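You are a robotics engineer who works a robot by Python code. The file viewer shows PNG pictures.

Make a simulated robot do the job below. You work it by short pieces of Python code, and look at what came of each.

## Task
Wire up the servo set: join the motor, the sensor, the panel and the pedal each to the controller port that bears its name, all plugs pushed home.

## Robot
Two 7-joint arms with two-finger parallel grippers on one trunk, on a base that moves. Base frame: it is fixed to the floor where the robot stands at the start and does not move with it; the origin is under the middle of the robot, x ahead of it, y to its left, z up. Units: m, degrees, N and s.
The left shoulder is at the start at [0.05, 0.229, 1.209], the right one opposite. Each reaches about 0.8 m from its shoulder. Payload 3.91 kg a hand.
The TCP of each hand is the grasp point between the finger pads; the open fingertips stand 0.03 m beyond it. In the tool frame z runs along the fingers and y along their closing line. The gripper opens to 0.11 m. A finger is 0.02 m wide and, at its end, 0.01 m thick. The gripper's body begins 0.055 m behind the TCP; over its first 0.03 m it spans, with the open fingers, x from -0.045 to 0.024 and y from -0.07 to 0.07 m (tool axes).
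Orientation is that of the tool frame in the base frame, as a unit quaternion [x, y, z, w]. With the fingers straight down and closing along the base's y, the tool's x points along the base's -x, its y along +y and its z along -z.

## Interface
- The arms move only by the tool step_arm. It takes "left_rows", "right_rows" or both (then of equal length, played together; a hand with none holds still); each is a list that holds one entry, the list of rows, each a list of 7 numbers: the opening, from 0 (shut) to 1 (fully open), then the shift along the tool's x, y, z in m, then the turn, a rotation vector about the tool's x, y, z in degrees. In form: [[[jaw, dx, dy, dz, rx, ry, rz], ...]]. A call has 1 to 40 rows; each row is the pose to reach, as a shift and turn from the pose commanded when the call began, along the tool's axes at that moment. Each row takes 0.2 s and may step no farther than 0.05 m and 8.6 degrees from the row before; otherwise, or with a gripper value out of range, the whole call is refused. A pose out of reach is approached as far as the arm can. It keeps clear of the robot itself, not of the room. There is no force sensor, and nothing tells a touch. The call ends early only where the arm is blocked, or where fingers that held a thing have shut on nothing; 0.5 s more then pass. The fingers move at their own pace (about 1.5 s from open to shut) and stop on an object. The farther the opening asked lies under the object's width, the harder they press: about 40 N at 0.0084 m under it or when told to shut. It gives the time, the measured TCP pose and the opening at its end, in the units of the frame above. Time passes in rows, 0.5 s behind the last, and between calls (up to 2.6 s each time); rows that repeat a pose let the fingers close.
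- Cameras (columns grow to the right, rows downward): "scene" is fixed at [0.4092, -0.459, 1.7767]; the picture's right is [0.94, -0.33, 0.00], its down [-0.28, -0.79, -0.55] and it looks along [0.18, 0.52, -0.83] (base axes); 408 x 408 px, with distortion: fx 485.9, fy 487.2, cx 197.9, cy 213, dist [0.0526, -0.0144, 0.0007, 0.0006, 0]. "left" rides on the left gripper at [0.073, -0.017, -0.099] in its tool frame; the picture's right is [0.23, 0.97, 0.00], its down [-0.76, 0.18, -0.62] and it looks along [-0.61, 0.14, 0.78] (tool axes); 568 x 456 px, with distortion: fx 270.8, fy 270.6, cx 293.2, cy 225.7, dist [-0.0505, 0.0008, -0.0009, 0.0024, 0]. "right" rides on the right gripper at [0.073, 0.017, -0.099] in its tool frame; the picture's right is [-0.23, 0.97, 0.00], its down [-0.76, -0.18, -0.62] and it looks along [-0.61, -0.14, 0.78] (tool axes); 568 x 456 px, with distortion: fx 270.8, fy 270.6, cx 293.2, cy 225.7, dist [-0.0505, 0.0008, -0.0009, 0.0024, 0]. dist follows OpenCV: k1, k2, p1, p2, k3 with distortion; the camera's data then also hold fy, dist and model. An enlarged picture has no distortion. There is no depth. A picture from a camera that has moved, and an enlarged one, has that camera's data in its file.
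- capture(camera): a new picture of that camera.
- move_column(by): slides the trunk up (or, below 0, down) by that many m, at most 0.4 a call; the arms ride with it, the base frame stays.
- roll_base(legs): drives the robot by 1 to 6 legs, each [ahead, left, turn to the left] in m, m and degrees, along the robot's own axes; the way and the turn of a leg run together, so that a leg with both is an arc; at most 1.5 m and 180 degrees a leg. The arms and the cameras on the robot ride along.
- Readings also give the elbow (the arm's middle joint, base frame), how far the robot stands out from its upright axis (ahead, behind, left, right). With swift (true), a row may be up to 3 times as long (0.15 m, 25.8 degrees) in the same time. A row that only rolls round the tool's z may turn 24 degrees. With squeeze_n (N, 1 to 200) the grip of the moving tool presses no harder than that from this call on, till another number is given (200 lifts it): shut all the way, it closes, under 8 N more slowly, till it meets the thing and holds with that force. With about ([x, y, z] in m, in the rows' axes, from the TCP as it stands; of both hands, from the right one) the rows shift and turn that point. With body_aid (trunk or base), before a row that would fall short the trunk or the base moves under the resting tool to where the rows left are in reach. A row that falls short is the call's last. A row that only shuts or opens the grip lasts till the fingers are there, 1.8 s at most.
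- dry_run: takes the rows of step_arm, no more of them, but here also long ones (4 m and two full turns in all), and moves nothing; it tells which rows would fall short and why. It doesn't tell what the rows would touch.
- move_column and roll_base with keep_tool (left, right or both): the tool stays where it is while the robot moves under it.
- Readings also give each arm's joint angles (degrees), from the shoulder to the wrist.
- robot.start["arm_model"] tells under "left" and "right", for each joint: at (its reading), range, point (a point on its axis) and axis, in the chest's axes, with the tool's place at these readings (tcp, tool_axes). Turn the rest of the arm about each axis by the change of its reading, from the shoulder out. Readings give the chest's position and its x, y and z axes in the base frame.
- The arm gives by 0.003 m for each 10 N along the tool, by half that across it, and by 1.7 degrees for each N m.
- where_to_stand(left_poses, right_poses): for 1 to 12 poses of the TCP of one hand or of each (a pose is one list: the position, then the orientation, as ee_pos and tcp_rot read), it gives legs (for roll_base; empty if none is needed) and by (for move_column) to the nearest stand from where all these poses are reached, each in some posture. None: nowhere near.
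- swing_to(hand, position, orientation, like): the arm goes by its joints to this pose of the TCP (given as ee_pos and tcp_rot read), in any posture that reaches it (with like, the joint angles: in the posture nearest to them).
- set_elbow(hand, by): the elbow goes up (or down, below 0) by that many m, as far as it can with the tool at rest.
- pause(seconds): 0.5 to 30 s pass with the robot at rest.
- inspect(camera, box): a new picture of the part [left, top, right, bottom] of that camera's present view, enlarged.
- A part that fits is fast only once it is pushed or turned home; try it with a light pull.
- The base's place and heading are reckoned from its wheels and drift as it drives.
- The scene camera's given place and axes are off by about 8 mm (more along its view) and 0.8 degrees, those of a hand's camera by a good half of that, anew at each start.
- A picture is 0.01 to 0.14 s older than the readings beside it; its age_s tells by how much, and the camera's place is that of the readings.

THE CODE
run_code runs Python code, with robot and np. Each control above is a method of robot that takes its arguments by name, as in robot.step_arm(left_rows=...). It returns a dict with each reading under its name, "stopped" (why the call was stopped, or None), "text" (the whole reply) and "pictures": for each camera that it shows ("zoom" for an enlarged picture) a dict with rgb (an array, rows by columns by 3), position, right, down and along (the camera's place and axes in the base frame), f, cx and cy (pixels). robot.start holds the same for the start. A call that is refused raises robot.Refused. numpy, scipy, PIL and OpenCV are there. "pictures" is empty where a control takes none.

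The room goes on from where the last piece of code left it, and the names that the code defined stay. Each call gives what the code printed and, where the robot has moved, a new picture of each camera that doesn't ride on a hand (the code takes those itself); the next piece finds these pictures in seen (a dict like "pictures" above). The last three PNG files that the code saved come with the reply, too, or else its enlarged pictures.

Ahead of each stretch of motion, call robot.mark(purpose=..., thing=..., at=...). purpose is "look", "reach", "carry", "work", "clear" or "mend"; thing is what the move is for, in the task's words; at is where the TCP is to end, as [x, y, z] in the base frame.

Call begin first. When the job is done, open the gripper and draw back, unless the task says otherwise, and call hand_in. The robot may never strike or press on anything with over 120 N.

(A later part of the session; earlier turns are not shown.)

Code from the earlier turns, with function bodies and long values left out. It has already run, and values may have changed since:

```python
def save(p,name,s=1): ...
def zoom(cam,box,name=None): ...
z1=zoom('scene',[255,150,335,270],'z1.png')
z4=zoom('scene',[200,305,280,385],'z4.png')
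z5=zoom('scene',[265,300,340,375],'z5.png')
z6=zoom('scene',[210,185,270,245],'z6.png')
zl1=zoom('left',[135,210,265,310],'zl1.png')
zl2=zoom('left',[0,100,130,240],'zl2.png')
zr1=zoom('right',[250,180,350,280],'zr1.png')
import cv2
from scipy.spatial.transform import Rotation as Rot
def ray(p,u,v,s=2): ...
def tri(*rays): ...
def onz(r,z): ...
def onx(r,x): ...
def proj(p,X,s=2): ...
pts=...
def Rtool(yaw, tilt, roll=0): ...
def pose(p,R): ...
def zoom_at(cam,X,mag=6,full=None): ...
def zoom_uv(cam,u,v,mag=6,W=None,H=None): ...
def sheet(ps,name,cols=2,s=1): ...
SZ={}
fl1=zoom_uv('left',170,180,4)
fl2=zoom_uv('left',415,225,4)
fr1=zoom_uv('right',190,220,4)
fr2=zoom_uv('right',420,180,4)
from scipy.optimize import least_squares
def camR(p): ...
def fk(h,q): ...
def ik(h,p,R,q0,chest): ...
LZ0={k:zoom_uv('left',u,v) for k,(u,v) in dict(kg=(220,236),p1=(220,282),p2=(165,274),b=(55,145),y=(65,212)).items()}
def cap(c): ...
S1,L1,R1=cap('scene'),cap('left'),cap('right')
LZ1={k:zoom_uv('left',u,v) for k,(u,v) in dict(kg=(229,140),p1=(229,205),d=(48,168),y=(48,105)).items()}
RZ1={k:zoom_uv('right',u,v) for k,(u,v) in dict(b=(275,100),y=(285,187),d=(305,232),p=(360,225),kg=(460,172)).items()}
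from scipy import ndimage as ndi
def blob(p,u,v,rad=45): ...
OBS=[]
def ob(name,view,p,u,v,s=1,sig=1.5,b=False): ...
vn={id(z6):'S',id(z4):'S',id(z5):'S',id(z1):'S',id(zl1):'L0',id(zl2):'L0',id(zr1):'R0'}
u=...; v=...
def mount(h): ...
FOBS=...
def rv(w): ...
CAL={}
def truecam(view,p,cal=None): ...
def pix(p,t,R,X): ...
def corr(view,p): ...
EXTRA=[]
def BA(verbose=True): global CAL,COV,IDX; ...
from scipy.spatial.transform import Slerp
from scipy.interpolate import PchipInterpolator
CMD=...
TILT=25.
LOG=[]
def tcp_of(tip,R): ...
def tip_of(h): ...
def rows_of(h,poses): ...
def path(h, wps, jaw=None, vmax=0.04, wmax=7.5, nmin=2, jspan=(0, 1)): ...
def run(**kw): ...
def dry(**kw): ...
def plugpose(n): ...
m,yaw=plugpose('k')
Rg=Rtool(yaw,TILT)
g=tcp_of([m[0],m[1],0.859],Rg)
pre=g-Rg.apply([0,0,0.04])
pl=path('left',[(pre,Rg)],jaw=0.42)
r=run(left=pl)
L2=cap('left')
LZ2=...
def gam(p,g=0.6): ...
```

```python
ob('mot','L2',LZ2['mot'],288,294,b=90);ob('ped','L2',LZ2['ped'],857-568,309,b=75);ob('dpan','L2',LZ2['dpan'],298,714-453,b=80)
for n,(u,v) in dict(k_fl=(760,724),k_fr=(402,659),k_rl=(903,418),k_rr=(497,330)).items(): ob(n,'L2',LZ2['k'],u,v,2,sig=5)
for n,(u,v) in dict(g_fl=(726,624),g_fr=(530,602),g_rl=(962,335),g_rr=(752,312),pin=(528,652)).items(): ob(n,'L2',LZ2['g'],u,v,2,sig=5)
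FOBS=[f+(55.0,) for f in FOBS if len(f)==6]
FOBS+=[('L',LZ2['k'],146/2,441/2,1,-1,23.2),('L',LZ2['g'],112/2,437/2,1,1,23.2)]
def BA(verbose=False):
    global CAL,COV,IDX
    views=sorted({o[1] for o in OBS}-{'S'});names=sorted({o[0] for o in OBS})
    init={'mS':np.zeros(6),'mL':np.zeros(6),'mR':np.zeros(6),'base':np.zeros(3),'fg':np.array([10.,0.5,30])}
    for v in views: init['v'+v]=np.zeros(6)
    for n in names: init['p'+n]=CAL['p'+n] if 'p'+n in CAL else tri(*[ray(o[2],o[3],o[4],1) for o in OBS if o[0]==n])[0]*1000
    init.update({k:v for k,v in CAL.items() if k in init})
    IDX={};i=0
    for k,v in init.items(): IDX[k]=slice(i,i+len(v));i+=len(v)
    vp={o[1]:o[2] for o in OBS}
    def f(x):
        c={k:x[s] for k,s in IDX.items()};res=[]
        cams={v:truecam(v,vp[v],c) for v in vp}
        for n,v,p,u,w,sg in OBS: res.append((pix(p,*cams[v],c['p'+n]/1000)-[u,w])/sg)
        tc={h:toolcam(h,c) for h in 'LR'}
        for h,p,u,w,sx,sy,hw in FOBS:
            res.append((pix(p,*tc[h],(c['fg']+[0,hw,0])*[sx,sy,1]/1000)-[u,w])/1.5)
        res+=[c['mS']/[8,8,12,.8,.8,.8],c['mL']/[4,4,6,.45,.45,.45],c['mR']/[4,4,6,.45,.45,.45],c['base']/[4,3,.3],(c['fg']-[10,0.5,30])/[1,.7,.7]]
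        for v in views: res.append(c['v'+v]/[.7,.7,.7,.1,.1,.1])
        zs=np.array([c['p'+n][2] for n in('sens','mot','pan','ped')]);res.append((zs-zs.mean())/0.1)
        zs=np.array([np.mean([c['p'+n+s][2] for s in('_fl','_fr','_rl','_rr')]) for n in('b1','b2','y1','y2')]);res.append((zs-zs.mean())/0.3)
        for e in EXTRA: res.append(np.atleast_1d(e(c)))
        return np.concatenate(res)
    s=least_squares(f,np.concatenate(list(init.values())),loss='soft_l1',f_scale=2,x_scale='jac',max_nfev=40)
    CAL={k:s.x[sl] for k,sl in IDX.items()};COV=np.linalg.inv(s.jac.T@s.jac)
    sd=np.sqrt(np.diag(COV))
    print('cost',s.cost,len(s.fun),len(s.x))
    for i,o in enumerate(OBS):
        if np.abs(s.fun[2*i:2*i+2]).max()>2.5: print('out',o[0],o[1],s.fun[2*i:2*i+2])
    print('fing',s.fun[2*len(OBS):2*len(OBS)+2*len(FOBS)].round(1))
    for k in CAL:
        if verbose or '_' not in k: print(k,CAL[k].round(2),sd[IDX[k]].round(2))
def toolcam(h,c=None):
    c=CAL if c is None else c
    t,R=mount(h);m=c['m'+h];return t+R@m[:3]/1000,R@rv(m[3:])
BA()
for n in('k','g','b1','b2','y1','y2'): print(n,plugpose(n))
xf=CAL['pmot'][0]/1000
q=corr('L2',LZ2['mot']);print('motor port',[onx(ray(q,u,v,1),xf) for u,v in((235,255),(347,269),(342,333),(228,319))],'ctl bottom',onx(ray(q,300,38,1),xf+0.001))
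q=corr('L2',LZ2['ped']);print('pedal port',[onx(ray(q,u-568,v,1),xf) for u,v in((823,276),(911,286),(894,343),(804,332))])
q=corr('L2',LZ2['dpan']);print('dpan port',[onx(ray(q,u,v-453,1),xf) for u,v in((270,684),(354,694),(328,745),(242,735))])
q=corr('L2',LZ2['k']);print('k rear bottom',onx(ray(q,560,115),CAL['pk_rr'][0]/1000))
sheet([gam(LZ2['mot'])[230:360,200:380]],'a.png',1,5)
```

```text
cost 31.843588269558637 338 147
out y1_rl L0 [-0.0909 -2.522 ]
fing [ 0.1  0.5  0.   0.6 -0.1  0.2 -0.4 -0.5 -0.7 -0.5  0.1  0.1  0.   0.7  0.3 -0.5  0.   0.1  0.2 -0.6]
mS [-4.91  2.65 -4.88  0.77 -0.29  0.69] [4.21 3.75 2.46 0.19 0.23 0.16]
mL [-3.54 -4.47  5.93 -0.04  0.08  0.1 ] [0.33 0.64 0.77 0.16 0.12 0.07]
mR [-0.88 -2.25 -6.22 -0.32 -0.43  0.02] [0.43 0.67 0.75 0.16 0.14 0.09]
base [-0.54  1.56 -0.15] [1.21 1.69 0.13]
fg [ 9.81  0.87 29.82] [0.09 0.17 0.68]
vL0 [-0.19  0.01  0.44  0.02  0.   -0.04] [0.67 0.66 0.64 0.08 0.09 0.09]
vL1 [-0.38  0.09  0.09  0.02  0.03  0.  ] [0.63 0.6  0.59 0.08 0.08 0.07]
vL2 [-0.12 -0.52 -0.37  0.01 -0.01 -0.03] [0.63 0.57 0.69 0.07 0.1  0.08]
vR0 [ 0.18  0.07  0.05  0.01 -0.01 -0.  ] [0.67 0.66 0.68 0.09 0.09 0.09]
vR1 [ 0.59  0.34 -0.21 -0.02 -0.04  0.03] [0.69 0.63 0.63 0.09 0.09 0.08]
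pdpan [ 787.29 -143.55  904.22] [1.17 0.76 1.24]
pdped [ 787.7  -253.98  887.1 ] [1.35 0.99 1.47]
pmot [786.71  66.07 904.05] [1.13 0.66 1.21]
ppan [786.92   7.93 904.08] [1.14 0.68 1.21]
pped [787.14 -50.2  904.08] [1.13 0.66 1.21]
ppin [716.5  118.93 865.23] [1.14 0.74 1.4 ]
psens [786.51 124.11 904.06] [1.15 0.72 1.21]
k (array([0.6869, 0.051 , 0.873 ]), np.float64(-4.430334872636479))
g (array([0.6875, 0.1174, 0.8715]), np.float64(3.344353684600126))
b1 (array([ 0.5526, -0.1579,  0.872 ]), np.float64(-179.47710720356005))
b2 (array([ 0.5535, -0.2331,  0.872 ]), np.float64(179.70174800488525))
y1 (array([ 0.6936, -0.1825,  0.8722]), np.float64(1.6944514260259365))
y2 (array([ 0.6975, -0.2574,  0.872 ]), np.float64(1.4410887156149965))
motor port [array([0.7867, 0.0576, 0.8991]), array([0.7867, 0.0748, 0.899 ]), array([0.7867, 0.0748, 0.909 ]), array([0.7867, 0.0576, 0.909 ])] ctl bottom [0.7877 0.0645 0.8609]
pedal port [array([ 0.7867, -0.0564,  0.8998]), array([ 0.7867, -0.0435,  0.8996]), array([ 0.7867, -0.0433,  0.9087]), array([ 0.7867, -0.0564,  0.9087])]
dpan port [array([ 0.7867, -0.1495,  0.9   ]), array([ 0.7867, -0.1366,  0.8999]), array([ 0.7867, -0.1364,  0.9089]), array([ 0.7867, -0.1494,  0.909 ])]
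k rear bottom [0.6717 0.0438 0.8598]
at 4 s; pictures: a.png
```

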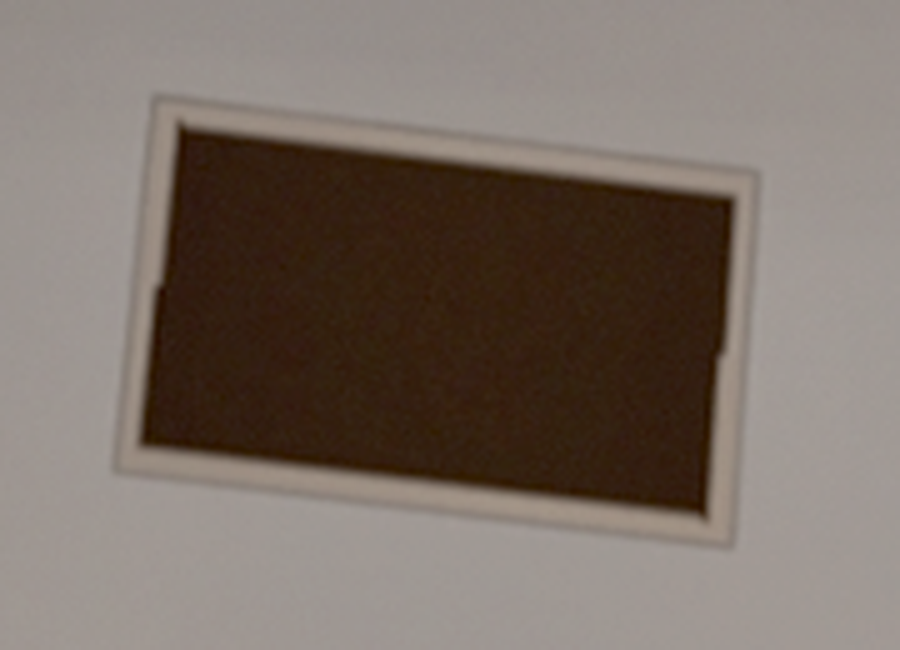

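```python
ZT=0.8595
m,yaw=plugpose('k')
Rg=Rtool(yaw,TILT);g=tcp_of([m[0],m[1],ZT+0.0062],Rg)
pl=path('left',[(g,Rg)],jaw=0.32,vmax=0.012)
pl+=[(g,Rg,0.0)]
r=run(left=pl)
L3=cap('left');save(L3,'l.png',2)
def zoomX(cam,view,full,X,mag=6):
    u,v=proj(corr(view,full),X,1);return zoom_uv(cam,u,v,mag)
LZ3={'k':zoomX('left','L3',L3,m+[0.003,0,-0.006],4.5),'mot':zoomX('left','L3',L3,CAL['pmot']/1000)}
sheet([gam(LZ3['k'])],'a.png',1,2)
```

```text
left rows 5 t 5.9 stopped None pos [0.6764, 0.0518, 0.8927] err mm [ 2.2 -0.2 -0.2] deg [ 0.09 -0.1  -0.25] grip 0.021 q [80.3, 24.8, -105.8, 105.3, -130.5, 70.6, -92.6] chest [0.2105, -0.0006, 1.2098]
at 6 s; pictures: scene, l.png, a.png
```

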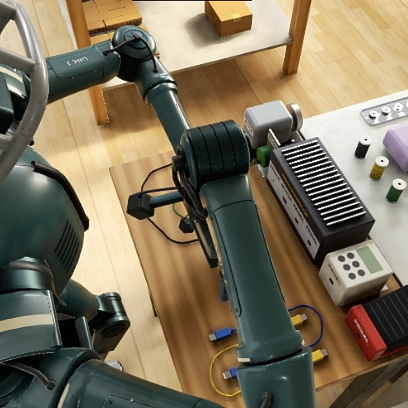

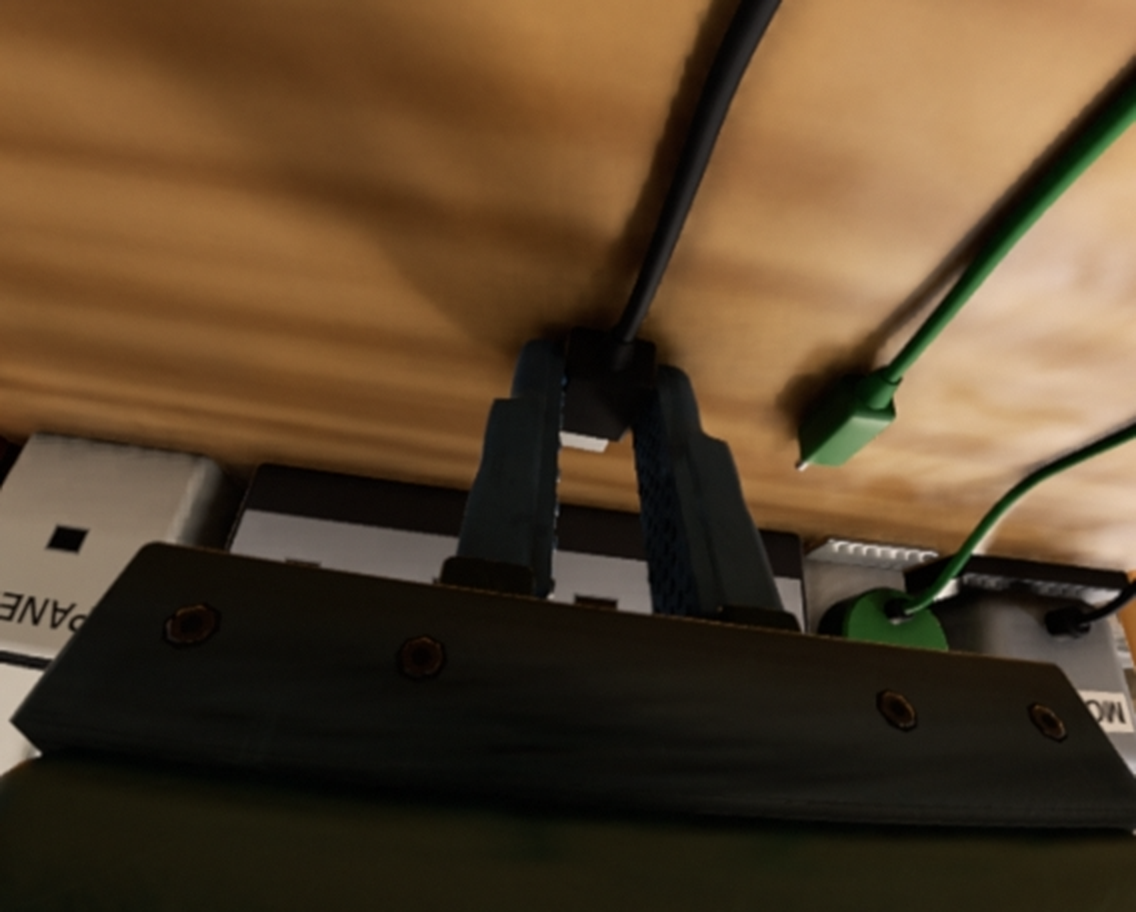

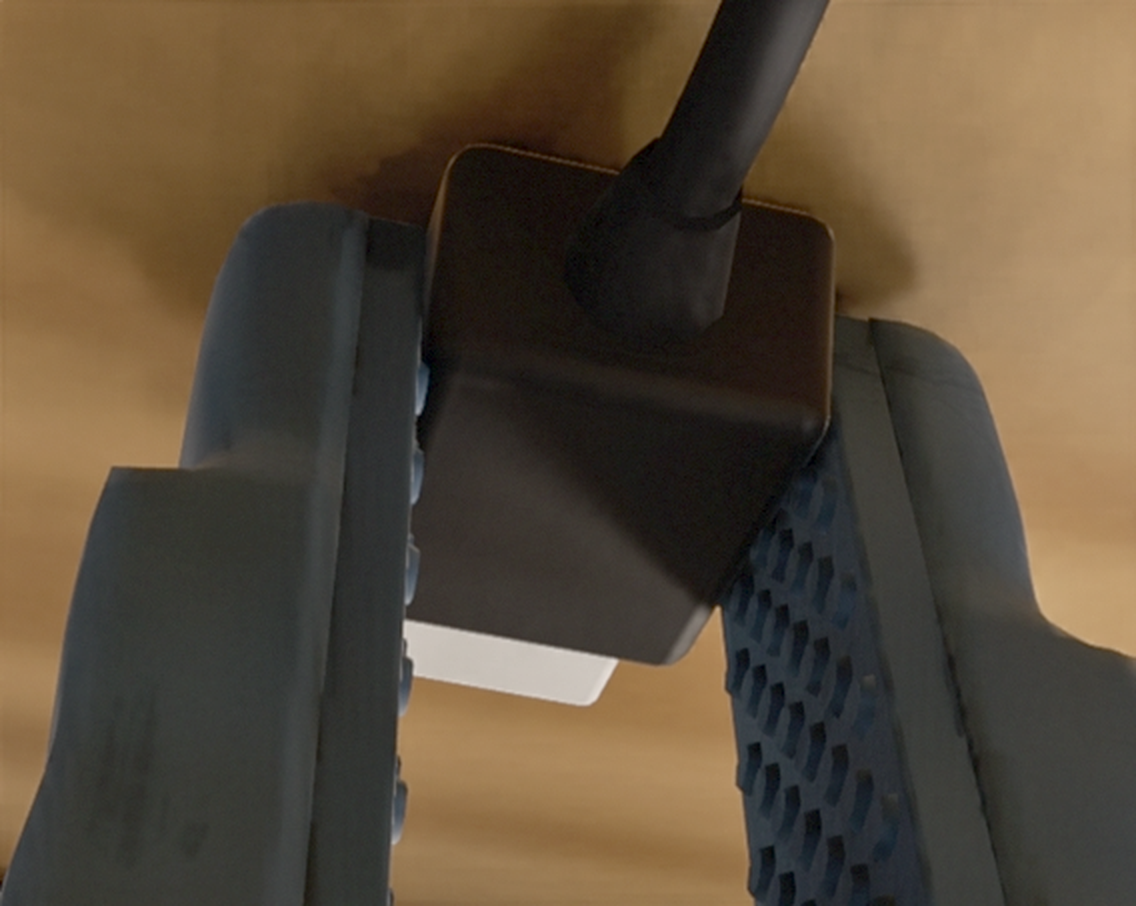

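```python
from scipy.spatial import ConvexHull
import itertools
def boxv(x0,x1,w,h,r=0): return np.array(list(itertools.product((x0+r,x1-r),(-w/2+r,w/2-r),(-h/2+r,h/2-r))),float)
def parts(kind,d):
    L,W,H,Lt,wt,ht=d;rb=1.5
    out=[(boxv(-L/2,L/2,W,H,rb),rb,True)]
    if kind=='k': out.append((boxv(L/2-2,L/2+Lt,wt,ht,0.8),0.8,True))
    elif kind=='g': out.append((boxv(L/2-3,L/2+Lt,wt+.002,wt+.002,wt/2),wt/2,True))
    else:
        c=CH;out.append((np.vstack([boxv(L/2-1,L/2+Lt-c[0],wt,ht),boxv(L/2+Lt-.001,L/2+Lt,wt-2*c[1],ht-2*c[2])[4:]]),0.,True))
    a=np.arange(8)*np.pi/4
    out.append((np.vstack([np.c_[np.full(8,-L/2),5.2*np.cos(a),5.2*np.sin(a)],np.c_[np.full(8,-L/2-25),4.5*np.cos(a),4.5*np.sin(a)-1]]),0.,False))
    return out
CH=[2.,1.,1.]
def blocked(o,X,eq,grow):
    d=X-o;num=-(eq[:,:3]@o+eq[:,3]-grow);den=eq[:,:3]@d
    with np.errstate(divide='ignore',invalid='ignore'): t=num/den
    t0=np.max(np.r_[0,t[den<0]]);t1=np.min(np.r_[0.9999,t[den>0]])
    return t0<t1
def finger_occ(p,h,w):
    # fingers as occluders, in the frame of p (mm)
    tt,Rt=toolcam(h);Rw=camR(p)@Rt.T;tw=np.array(p['position'])-Rw@tt
    return [ConvexHull(np.array(list(itertools.product((-11,11),(s*(w/2-0.3),s*(w/2+17)),(-60,30.5))))@Rw.T+tw*1000).equations for s in(1,-1)]
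def pm(p,X):
    c=(X-np.array(p['position'])*1000)@camR(p);return c[...,:2]/c[...,2:]*p['f']+[p['cx'],p['cy']]
def edgepts(p,A,B,r,ctr,ts):
    o=np.array(p['position'])*1000;n=np.cross(A-o,B-o);n/=np.linalg.norm(n)
    if n@(ctr-o)>0: n=-n
    return A+np.outer(ts,B-A)+n*r,n
def world_parts(kind,d,pos,R): return [(V@R.T+pos,r,u) for V,r,u in parts(kind,d)]
def find_edges(p,WP,occ,rng,step=5,thr=5):
    img=ndi.gaussian_filter(255*(p['rgb']/255.)**0.8,(0.8,0.8,0));H,W=img.shape[:2];o=np.array(p['position'])*1000
    eqs=[ConvexHull(V,qhull_options='QJ').equations for V,_,_ in WP];M=[]
    for k,(V,r,use) in enumerate(WP):
        if not use: continue
        uv=pm(p,V);hv=ConvexHull(uv,qhull_options='QJ').vertices
        for i,j in zip(hv,np.roll(hv,-1)):
            ln=np.linalg.norm(uv[i]-uv[j]);n=int(ln/step)
            if n<1: continue
            ts=(np.arange(n)+.5)/n;X,nn=edgepts(p,V[i],V[j],r,V.mean(0),ts);U=pm(p,X)
            e=(uv[j]-uv[i])/ln;nr=np.array([e[1],-e[0]]);F=[]
            for x,u in zip(X,U):
                if not(rng+2<u[0]<W-rng-2 and rng+2<u[1]<H-rng-2): continue
                if any(blocked(o,x,eqs[m],WP[m][1]*0.85+0.1) for m in range(len(WP)) if m!=k) or any(blocked(o,x,q,0) for q in occ): continue
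                s=np.arange(-rng-1,rng+1.01,0.25);pr=0
                for a in(-1.5,0,1.5):
                    xy=u+np.outer(s,nr)+a*e;pr=pr+np.stack([ndi.map_coordinates(img[...,c],[xy[:,1],xy[:,0]],order=1) for c in range(3)],1)/3
                g=np.linalg.norm(pr[8:]-pr[:-8],axis=1)/2;b=np.argmax(g*np.exp(-0.5*(s[4:-4]/(rng*1.2))**2))
                while 0<b<len(g)-1 and max(g[b-1],g[b+1])>g[b]: b+=1 if g[b+1]>g[b-1] else -1
                if g[b]>thr and 0<b<len(g)-1: F.append(u+s[b+4]*nr)
            if F: M.append((k,i,j,np.array(F)))
    return M
def edge_res(p,WP,M,sh=np.zeros(2)):
    res=[np.zeros(0)]
    for k,i,j,F in M:
        V,r,_=WP[k];X,_=edgepts(p,V[i],V[j],r,V.mean(0),np.array([0,1.]));U=pm(p,X)+sh;e=U[1]-U[0];e/=np.linalg.norm(e)
        res.append((F-U[0])@np.array([e[1],-e[0]]))
    return np.concatenate(res)
def overlay(p,WP,M=(),s=2,crop=None):
    im=cv2.resize(gam(p),None,fx=s,fy=s,interpolation=cv2.INTER_CUBIC);T=lambda u:tuple(int(a) for a in np.round(((u+.5)*s-.5)*16))
    for V,r,use in WP:
        if not use: continue
        hv=ConvexHull(pm(p,V),qhull_options='QJ').vertices;pl=[]
        for i,j in zip(hv,np.roll(hv,-1)): pl+=list(pm(p,edgepts(p,V[i],V[j],r,V.mean(0),np.array([0,1.]))[0]))
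        for a,b in zip(pl,pl[1:]+pl[:1]): cv2.line(im,T(a),T(b),(0,255,255),1,cv2.LINE_AA,4)
    for _,_,_,F in M:
        for u in F: cv2.circle(im,T(u),24,(255,0,0),-1,cv2.LINE_AA,4)
    if crop:
        c=(pm(p,WP[0][0].mean(0)*.7+WP[1][0].mean(0)*.3)*s).astype(int);x0=max(0,c[0]-crop//2);y0=max(0,c[1]-crop//2);im=im[y0:y0+crop,x0:x0+crop]
    return im
def Rp(a): return Rot.from_euler('xyz',a,degrees=True).as_matrix()
def shifted(p,sh): q=dict(p);q['cx']=p['cx']+sh[0];q['cy']=p['cy']+sh[1];return q
def fitplug(kind,views,x0,sig,d0,dsig,rngs=(8,5,3,3),name='fit.png',cols=3,prior=None):
    # views: (corrected picture, occluders, sigma of a free picture shift in px)
    nv=len(views);z0=np.r_[x0,d0,np.zeros(2*nv)].astype(float);sg=np.r_[sig,dsig,np.repeat([v[2] for v in views],2)];z=z0.copy()
    if prior is not None: z0[:6]=prior
    W=lambda z:world_parts(kind,z[6:12],z[:3],Rp(z[3:6]))
    for rng in rngs:
        Ms=[find_edges(shifted(v[0],z[12+2*i:14+2*i]),W(z),v[1],rng if v[2]<0.1 else min(rng,4)) for i,v in enumerate(views)]
        def f(z):
            w=W(z);return np.concatenate([edge_res(v[0],w,M,z[12+2*i:14+2*i])/0.7 for i,(v,M) in enumerate(zip(views,Ms))])
        def ff(z):
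            e=f(z);return np.r_[np.sign(e)*np.sqrt(np.log1p(e*e)),(z-z0)/sg]
        s=least_squares(ff,z,x_scale=np.minimum(sg,1),max_nfev=30);z=s.x
    sd=np.sqrt(np.diag(np.linalg.inv(s.jac.T@s.jac)))
    print(kind,'pose',z[:6].round(2),'sd',sd[:6].round(2),'dims',z[6:12].round(2),'shifts',z[12:].round(1),'n',len(f(z)),'med',np.median(np.abs(f(z))).round(2))
    if name: sheet([overlay(shifted(v[0],z[12+2*i:14+2*i]),W(z),M,s=(2 if nv<3 else 1.3) if v[2]<0.1 else 2.5,crop=None if nv==1 else (700 if nv==2 else 560)) for i,(v,M) in enumerate(zip(views,Ms))],name,min(cols,nv))
    return z[:6],z[6:12]
DIM={};TP={}
vs=[(corr('L2',LZ2['k']),[],0.01),(corr('S',SZ['k']),[],1),(corr('L1',LZ1['kg']),[],1),(corr('L0',LZ0['kg']),[],1),(corr('R1',RZ1['kg']),[],1)]
TP['k'],DIM['k']=fitplug('k',vs,[686.9,51,866.4,0,0,-4.4],[2,2,2,1,1,2],[30,22,14,12,16,9],[2]*6,name='a.png')
vs=[(corr('L2',LZ2['g']),[],0.01),(corr('S',SZ['g']),[],1),(corr('L1',LZ1['kg']),[],1),(corr('L0',LZ0['kg']),[],1),(corr('R1',RZ1['kg']),[],1)]
TP['g'],DIM['g']=fitplug('g',vs,[687.5,117.4,865.7,0,0,3.3],[2,2,2,1,1,2],[30,12.5,12.5,14,3.5,3.5],[2,2,2,.1,1,1],name='b.png')
```

```text
k pose [686.77  50.84 866.66  -0.31   0.15  -5.24] sd [0.18 0.02 0.15 0.11 0.18 0.05] dims [29.59 21.82 14.57 12.21 16.02  8.96] shifts [ 0.  -0.   0.2 -0.1  0.2  0.7 -0.   0.1 -0.4  0.8] n 444 med 0.33
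g pose [687.46 117.27 865.72  -1.98  -0.12   2.33] sd [0.2  0.11 0.16 0.27 0.22 0.14] dims [29.32 12.7  12.69 14.    3.23  3.5 ] shifts [-0.  -0.  -0.2 -0.3  0.1  1.8  0.2 -0.1  0.5 -0.9] n 302 med 0.37
at 6 s; pictures: a.png, b.png
```

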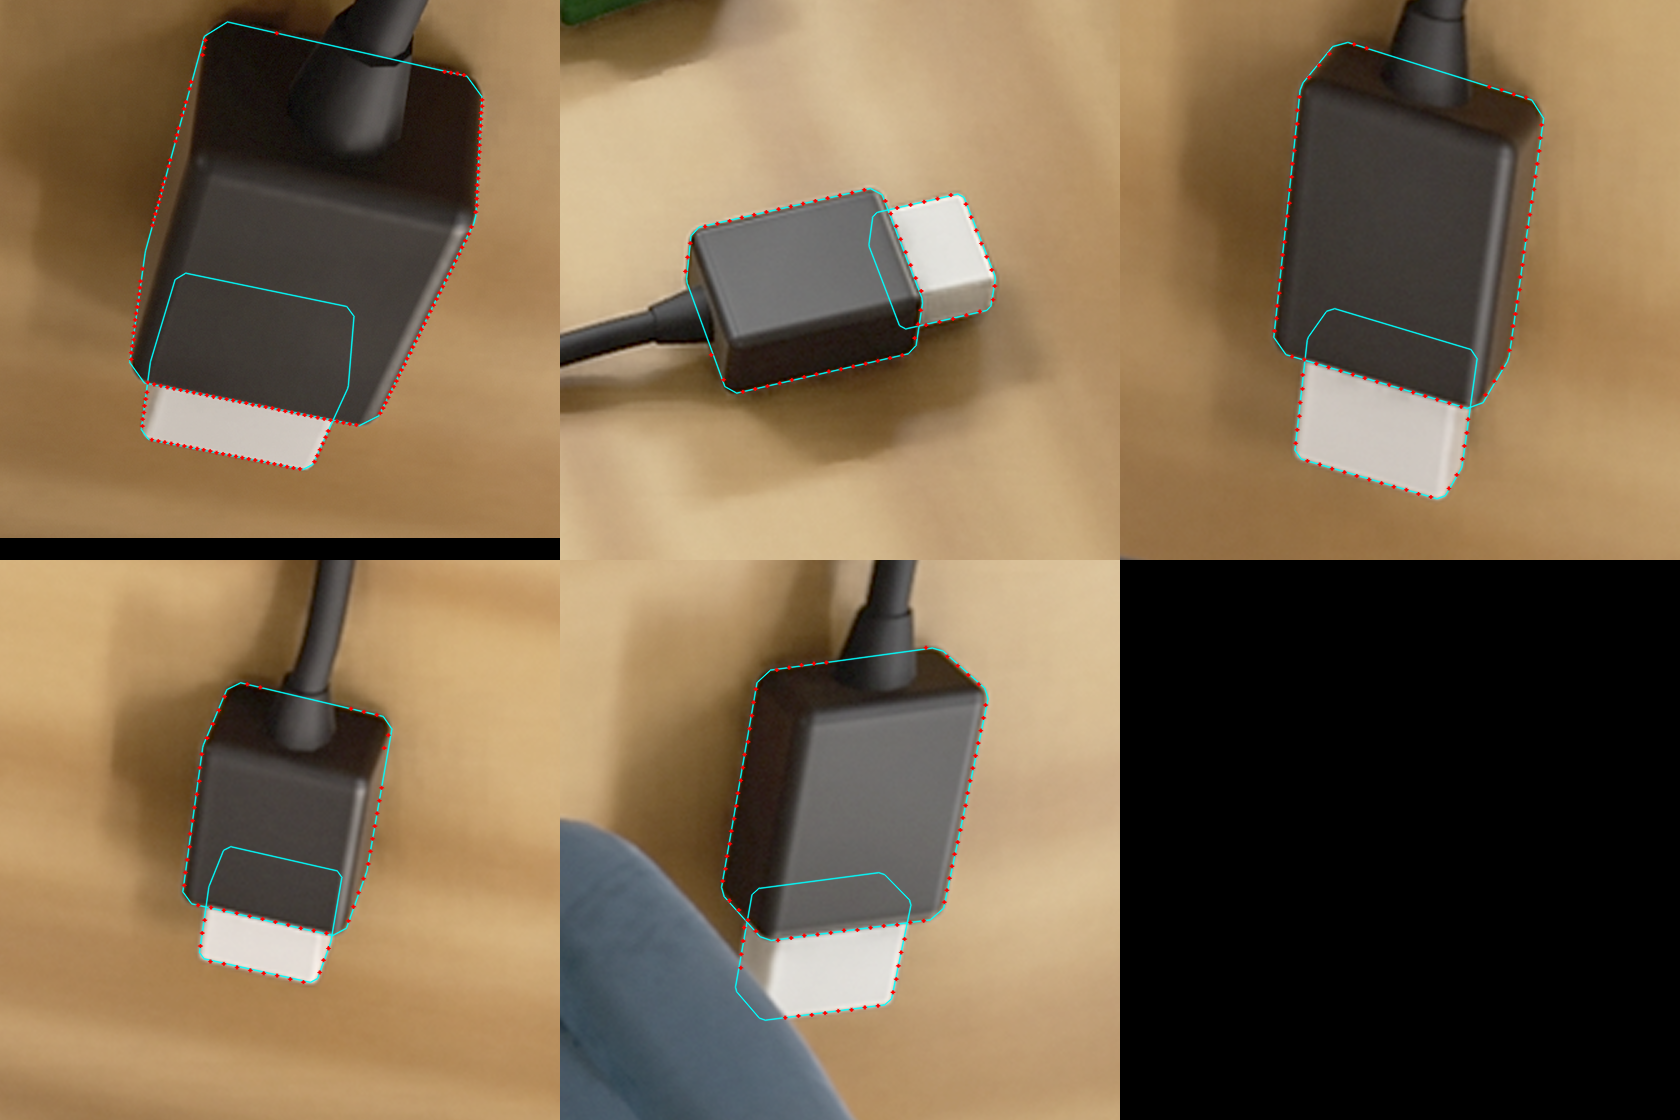

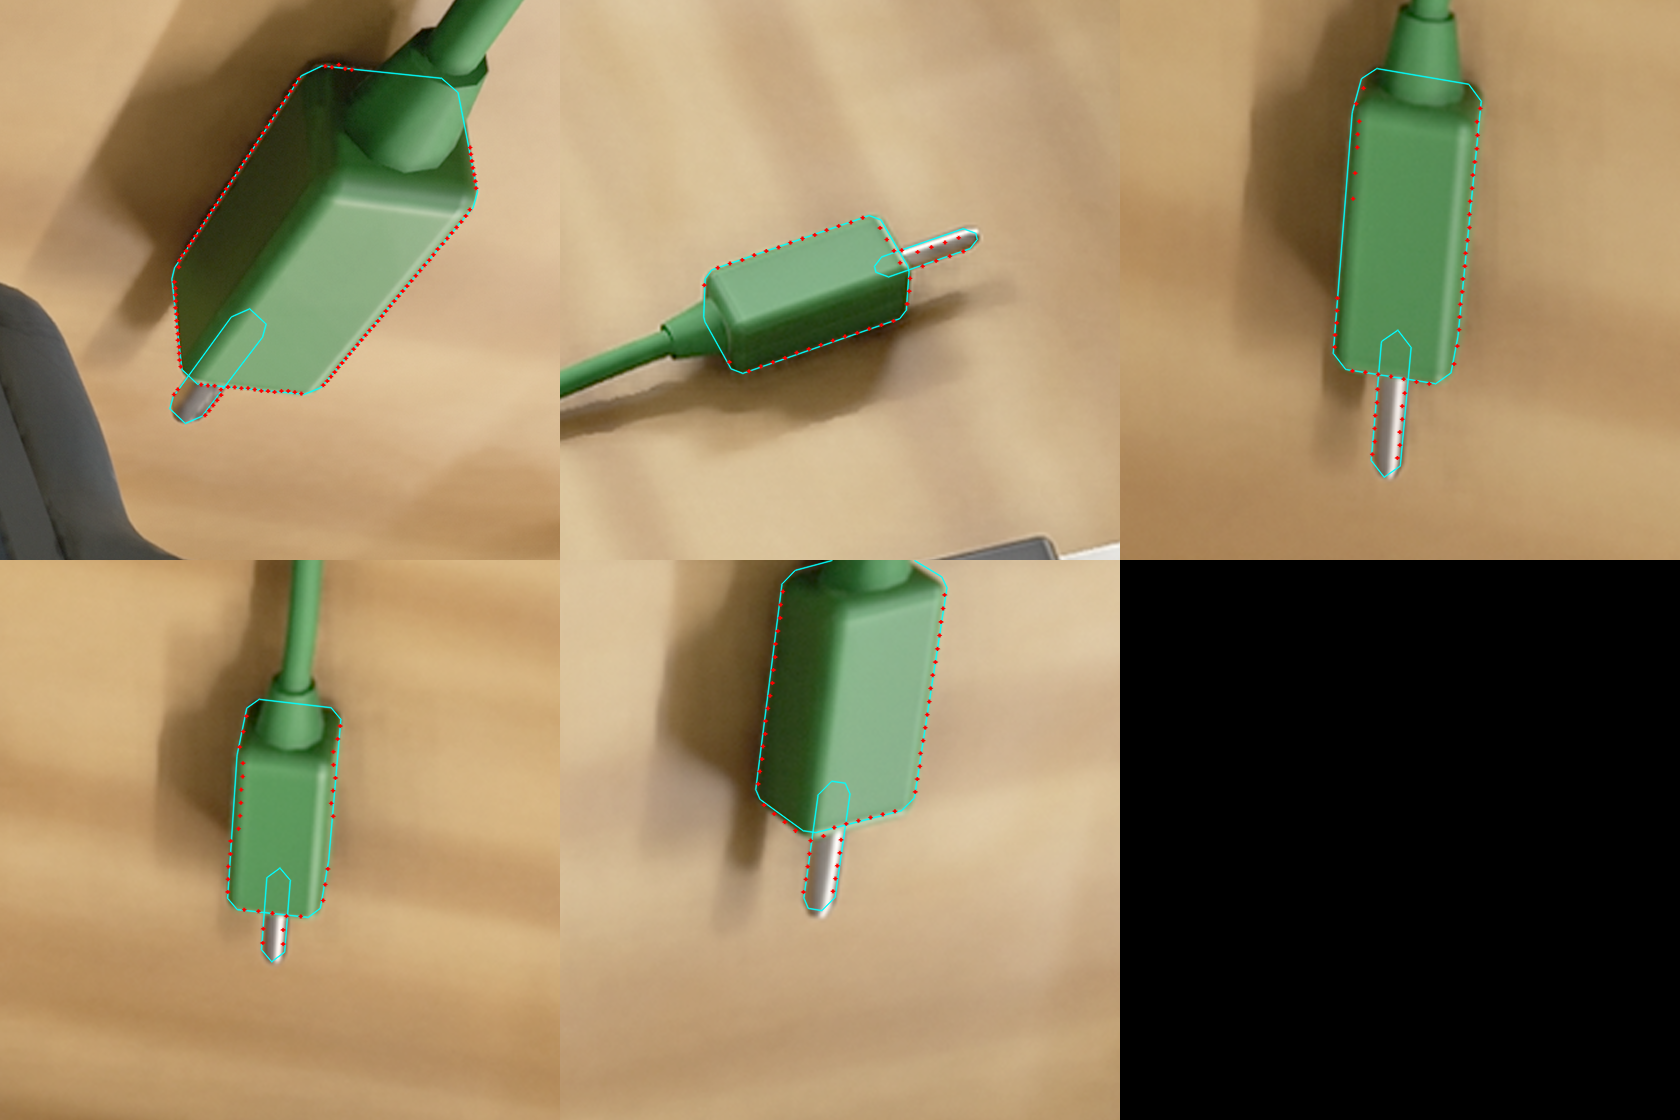

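```python
RH=Rtool(0,TILT).as_matrix()
def inhand(p,h):
    t,R=toolcam(h);t=RH@(t-[0,0,0.03]);R=RH@R;q=dict(p);q.update(position=t,right=R[:,0],down=R[:,1],along=R[:,2]);return q
def fithand(kind,p,h,x0=(0,0,1,0,0,0),sig=(2,.5,2,.3,3,.3),name='a.png',rngs=(14,8,4,3),prior=None):
    q=inhand(p,h);return fitplug(kind,[(q,finger_occ(q,h,DIM[kind][1]-0.8),0.01)],x0,sig,DIM[kind],[.003]*6,rngs=rngs,name=name,prior=prior)[0]
def nose(kind,x): return x[:3]+Rp(x[3:])@[DIM[kind][0]/2+DIM[kind][3],0,0]
def tool_for(kind,x,nosepos,yaw):
    # tool pose that puts the nose of the plug (pose x in the hand) at nosepos, level and along yaw
    Rh=Rp([0,0,yaw])@Rp(x[3:]).T;R=Rot.from_matrix(Rh@RH)
    return tcp_of(np.asarray(nosepos)-Rh@nose(kind,x)/1000,R),R
xk=fithand('k',LZ3['k'],'L');print(nose('k',xk))
YF=0.2;AX=Rp([0,0,YF])[:,0]
assert np.abs(xk[3:]).max()<2.5
port=CAL['pmot']/1000
p1,R1_=tool_for('k',xk,port-0.006*AX,YF)
p0=CMD['left'][0]
pl=path('left',[(p0+[0.004,0.001,0.022],CMD['left'][1]),(p1-0.02*AX,R1_),(p1,R1_)],vmax=0.016)
robot.mark(purpose='carry',thing='motor plug',at=list(map(float,p1)))
r=run(left=pl)
L4=cap('left');save(L4,'l.png',2)
def handzoom(cam,full,X=(8,0,0),mag=4.3):
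    u,v=proj(inhand(full,cam[0].upper()),np.array(X)/1000,1);return zoom_uv(cam,u,v,mag)
LZ4=handzoom('left',L4)
xk2=fithand('k',LZ4,'L',x0=xk,name='b.png');print(nose('k',xk2))
```

```text
k pose [-0.8  -0.1   1.47 -0.3   0.28 -0.6 ] sd [0.23 0.06 0.16 0.15 0.15 0.1 ] dims [29.59 21.82 14.57 12.21 16.02  8.96] shifts [-0. -0.] n 78 med 0.08
[26.1941 -0.3817  1.3397]
left rows 8 t 7.9 stopped None pos [0.7432, 0.0666, 0.9311] err mm [1.5 0.8 1.4] deg [ 0.06 -0.37 -0.26] grip 0.021 q [84.1, 23.5, -101.9, 94.0, -122.6, 70.4, -99.9] chest [0.2105, -0.0006, 1.2098]
k pose [-0.39  0.02  1.12 -0.43 -0.15 -0.83] sd [0.2  0.06 0.15 0.16 0.14 0.1 ] dims [29.59 21.82 14.57 12.21 16.02  8.96] shifts [-0. -0.] n 73 med 0.13
[26.6086 -0.3717  1.1908]
at 8 s; pictures: scene, a.png, l.png, b.png
```

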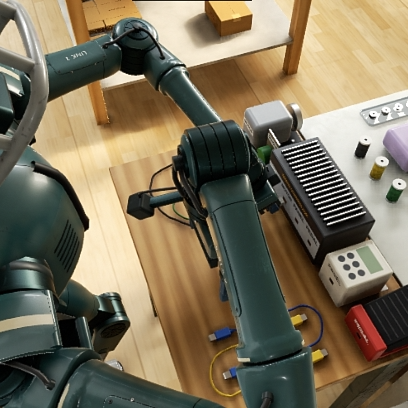

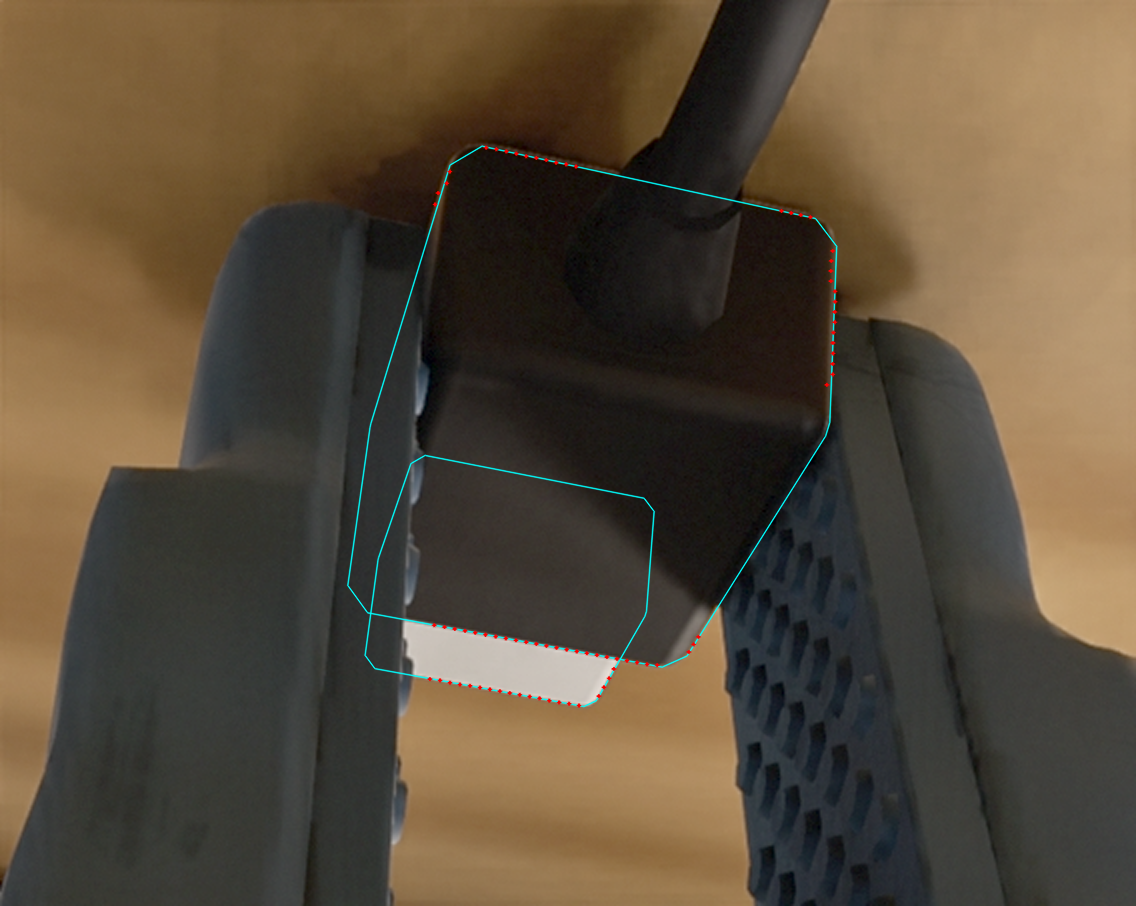

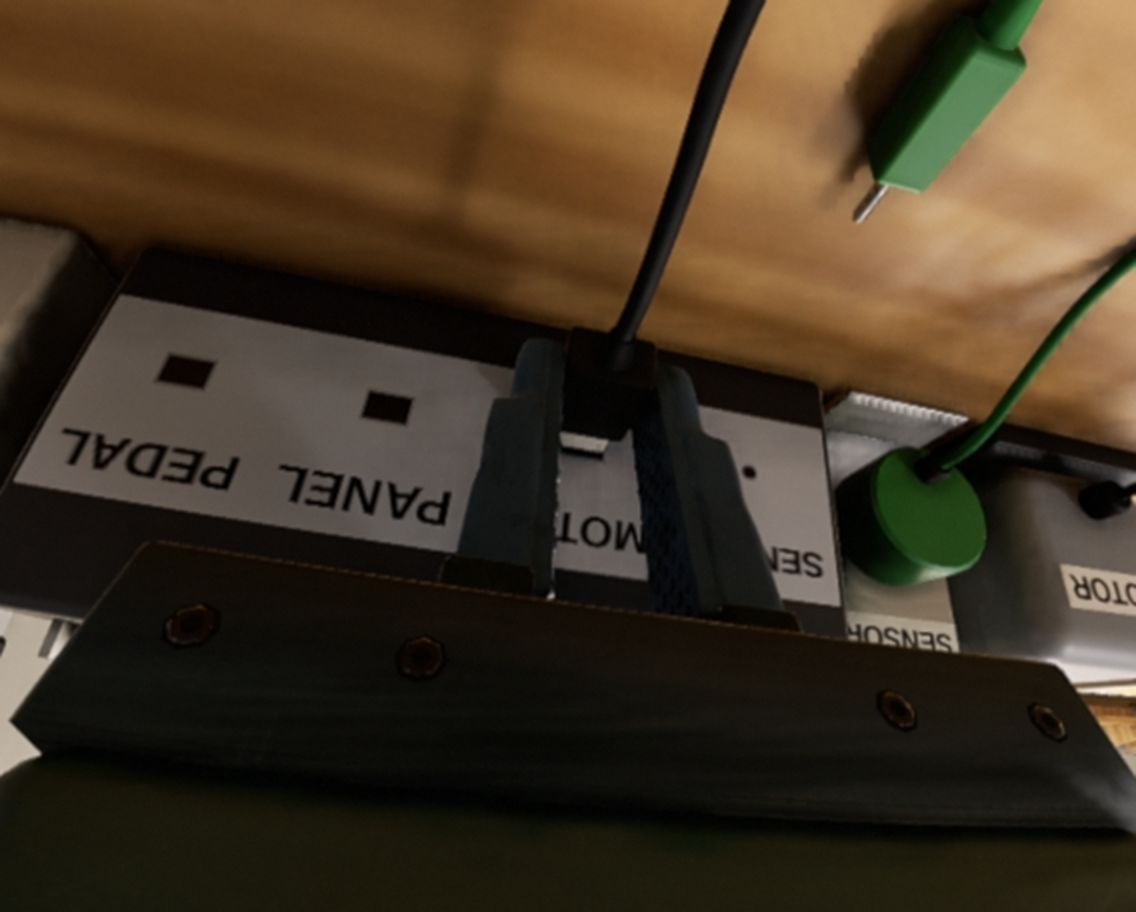

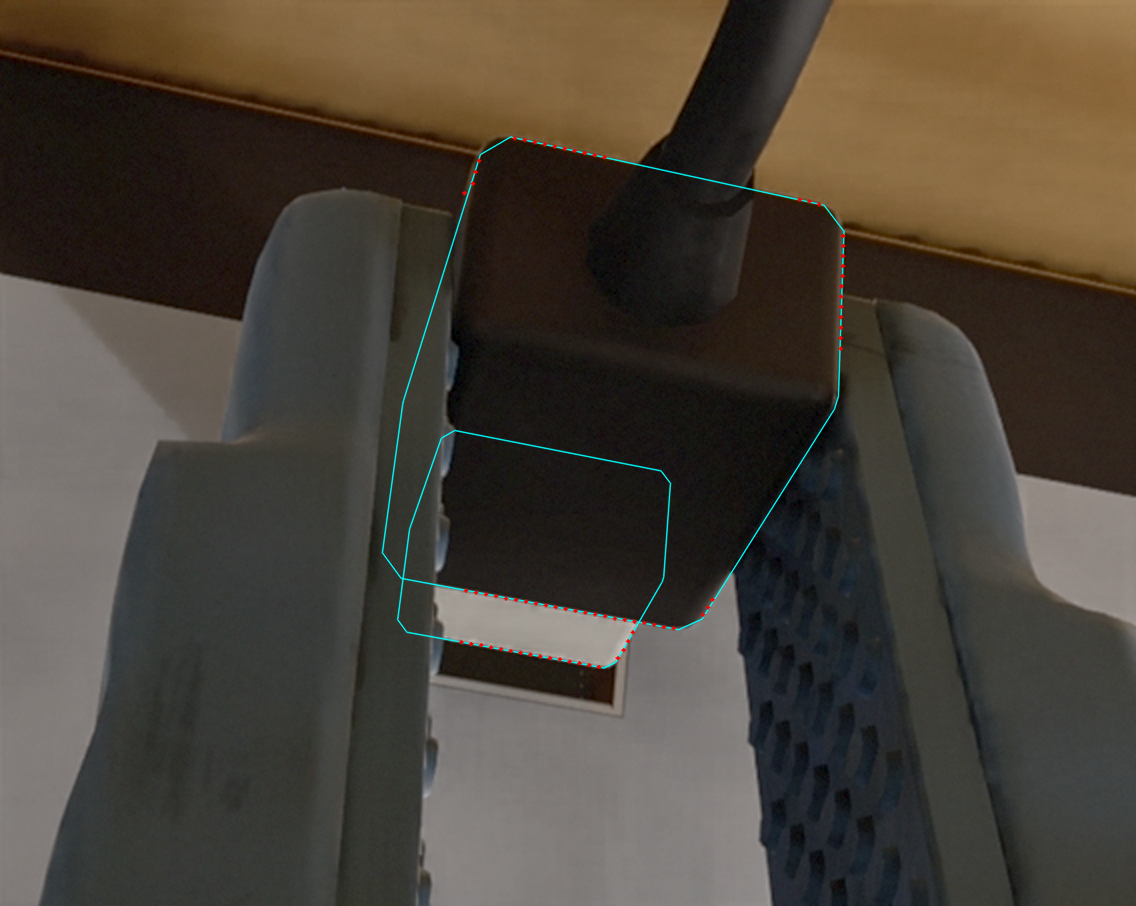

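```python
def portobs(cam,view,full,names,rad=100):
    out=[]
    for n in names:
        z=zoomX(cam,view,full,CAL['p'+n]/1000);u,v=proj(corr(view,z),CAL['p'+n]/1000,1)
        g=ndi.gaussian_filter(z['rgb'].astype(float).max(2),4);yy,xx=np.mgrid[:g.shape[0],:g.shape[1]]
        v,u=np.unravel_index(np.argmin(g+0.5*np.hypot(xx-u,yy-v)),g.shape)
        u,v=blob(z,u,v,rad if n!='sens' else 35);OBS.append((n,view,z,u,v,0.7))
        im=gam(z).copy();cv2.drawMarker(im,(int(round(u)),int(round(v))),(0,255,255));out.append(im)
    return out
def world2hand(view,p):
    # returns R,t with X_hand(mm) = R@X_world(mm)+t
    a=corr(view,p);b=inhand(p,view[0]);R=camR(b)@camR(a).T
    return R,(b['position']-R@a['position'])*1000
ims=portobs('left','L4',L4,['ped','pan','sens'])
BA()
R,t=world2hand('L4',L4);print('port in hand',R@CAL['pmot']+t,'nose',nose('k',xk2),'axis rpy',Rot.from_matrix(R@Rp([0,0,YF])).as_euler('xyz',degrees=True))
print('port corner',onx(ray(corr('L4',LZ4),612,706),CAL['pmot'][0]/1000)*1000-CAL['pmot'])
sz=zoom_uv('scene',275,202);sheet(ims+[gam(sz)],'a.png',2)
```

```text
cost 32.22960083835638 350 153
out y1_rl L0 [-0.0998 -2.5236]
fing [ 0.1  0.5  0.   0.7 -0.1  0.2 -0.4 -0.6 -0.8 -0.5  0.1  0.1  0.1  0.7  0.3 -0.5  0.   0.1  0.3 -0.6]
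mS [-5.06  2.68 -5.05  0.77 -0.28  0.67] [4.14 3.73 2.23 0.19 0.23 0.16]
mL [-3.61 -4.49  5.88 -0.06  0.1   0.11] [0.31 0.62 0.76 0.15 0.11 0.07]
mR [-0.91 -2.25 -6.25 -0.32 -0.42  0.02] [0.42 0.66 0.75 0.15 0.13 0.09]
base [-0.61  1.49 -0.14] [1.19 1.68 0.13]
fg [ 9.81  0.88 29.8 ] [0.09 0.17 0.68]
vL0 [-0.19  0.01  0.46  0.02  0.   -0.04] [0.67 0.66 0.65 0.08 0.09 0.09]
vL1 [-0.41  0.19  0.16  0.02  0.03  0.02] [0.63 0.58 0.58 0.08 0.08 0.07]
vL2 [-0.04 -0.36 -0.44  0.   -0.01 -0.01] [0.49 0.49 0.54 0.07 0.09 0.08]
vL4 [-0.09 -0.29  0.03  0.03  0.   -0.03] [0.52 0.51 0.55 0.07 0.1  0.09]
vR0 [ 0.17  0.07  0.04  0.01 -0.01 -0.  ] [0.67 0.66 0.68 0.09 0.09 0.09]
vR1 [ 0.64  0.39 -0.25 -0.02 -0.04  0.04] [0.7  0.63 0.63 0.09 0.09 0.08]
pdpan [ 787.51 -143.37  904.1 ] [0.96 0.62 1.  ]
pdped [ 787.98 -253.84  886.92] [1.15 0.83 1.22]
pmot [786.89  66.33 903.97] [0.91 0.52 0.96]
ppan [787.12   8.23 903.98] [0.91 0.5  0.97]
pped [787.34 -49.99 903.99] [0.91 0.53 0.96]
ppin [716.64 119.2  865.11] [0.96 0.61 1.19]
psens [786.67 124.39 903.96] [0.91 0.57 0.97]
port in hand [31.2841  0.2521  0.9645] nose [26.6086 -0.3717  1.1908] axis rpy [-0.3708  0.5599 -0.3707]
port corner [0.     8.4615 5.0068]
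at 8 s; pictures: a.png
```

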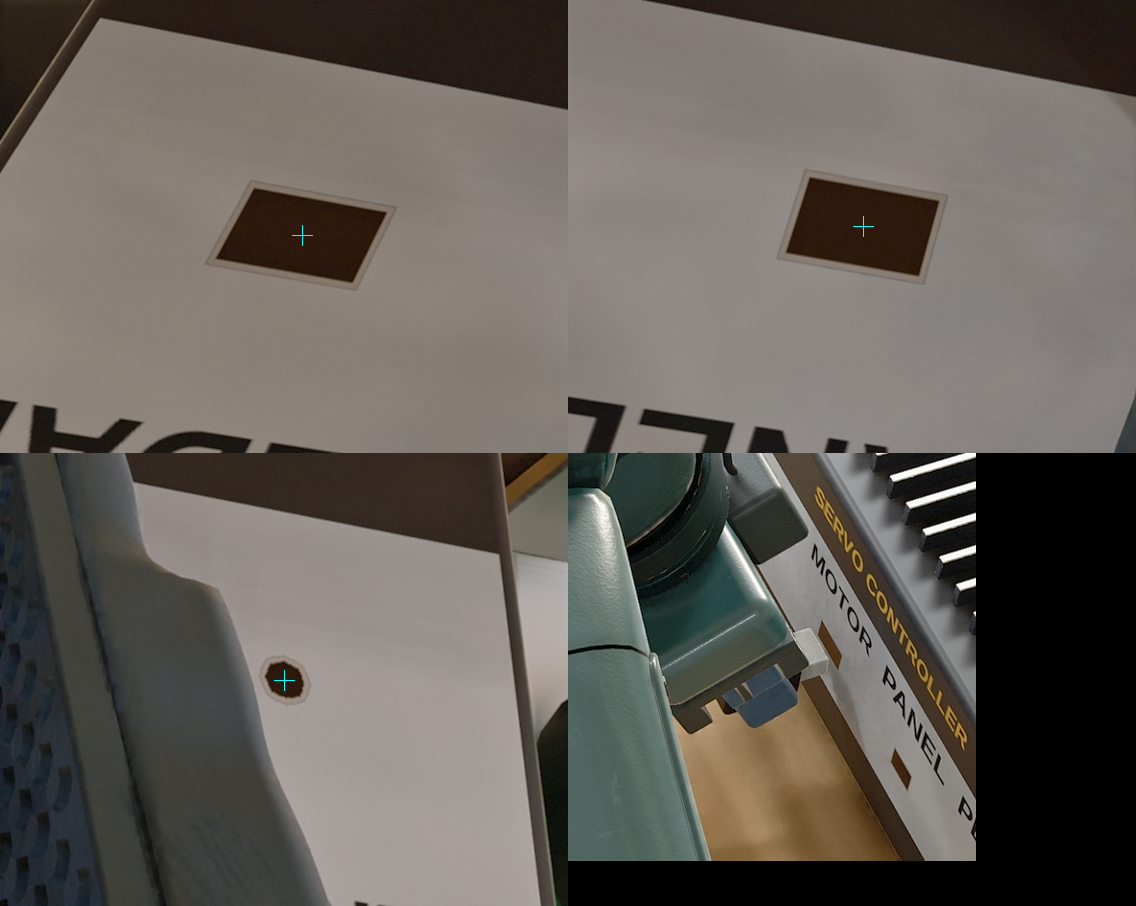

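```python
def push_rows(h,lat,dist,step=0.003,ax=None):
    ax=AX if ax is None else ax
    p,R,j=CMD[h];p=p+np.asarray(lat);n=int(np.ceil((dist-0.001)/step))
    return [(p+ax*s,R,j) for s in np.r_[0.001,0.001+(dist-0.001)*np.arange(1,n+1)/n]]
pl=push_rows('left',[0,0.0005,-0.0002],0.0047+0.012+0.0025)
robot.mark(purpose='work',thing='motor plug',at=list(map(float,pl[-1][0])))
r=run(left=pl)
def pnp(cam,full,names,view='X'):
    # place of the hand from known ports, without a full refit
    view=cam[0].upper()+view;CAL.pop('v'+view,None);n0=len(OBS);ims=portobs(cam,view,full,names);o=OBS[n0:];del OBS[n0:]
    def f(d):
        CAL['v'+view]=d;t,R=truecam(view,full)
        return np.r_[np.concatenate([(pix(p,t,R,CAL['p'+n]/1000)-[u,v])/s for n,_,p,u,v,s in o]),d/[1,1,1,.12,.12,.12]]
    s=least_squares(f,np.zeros(6));f(s.x);print('view',s.x.round(2),'res',s.fun[:-6].round(1))
    return world2hand(view,full),ims
L5=cap('left');LZ5=handzoom('left',L5)
xk3=fithand('k',LZ5,'L',x0=xk2,name='b.png')
(R,t),ims=pnp('left',L5,['ped','pan','sens'])
print('port in hand',R@CAL['pmot']+t,'body front',xk3[0]+15,'axis rpy',Rot.from_matrix(R@Rp([0,0,YF])).as_euler('xyz',degrees=True))
sheet([gam(zoom_uv('scene',280,202))],'a.png',1,2)
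```

```text
left rows 8 t 10.0 stopped None pos [0.7559, 0.0659, 0.9311] err mm [-5.  -0.4  1.6] deg [ 0.36  0.58 -0.07] grip 0.021 q [84.1, 22.1, -101.4, 89.6, -120.4, 69.8, -103.1] chest [0.2092, 0.0007, 1.2101]
k pose [-0.29  0.11  1.35 -0.4  -1.7  -0.72] sd [0.27 0.09 0.19 0.2  0.3  0.25] dims [29.59 21.82 14.57 12.21 16.02  8.96] shifts [0. 0.] n 49 med 0.21
view [ 0.71 -1.06 -0.45  0.04  0.   -0.14] res [-0.2  0.   0.3 -0.2 -0.3  0.2]
port in hand [18.3315 -0.0519  1.2974] body front 14.712737479343318 axis rpy [-0.5766 -0.2644 -0.4496]
at 10 s; pictures: scene, b.png, a.png
```

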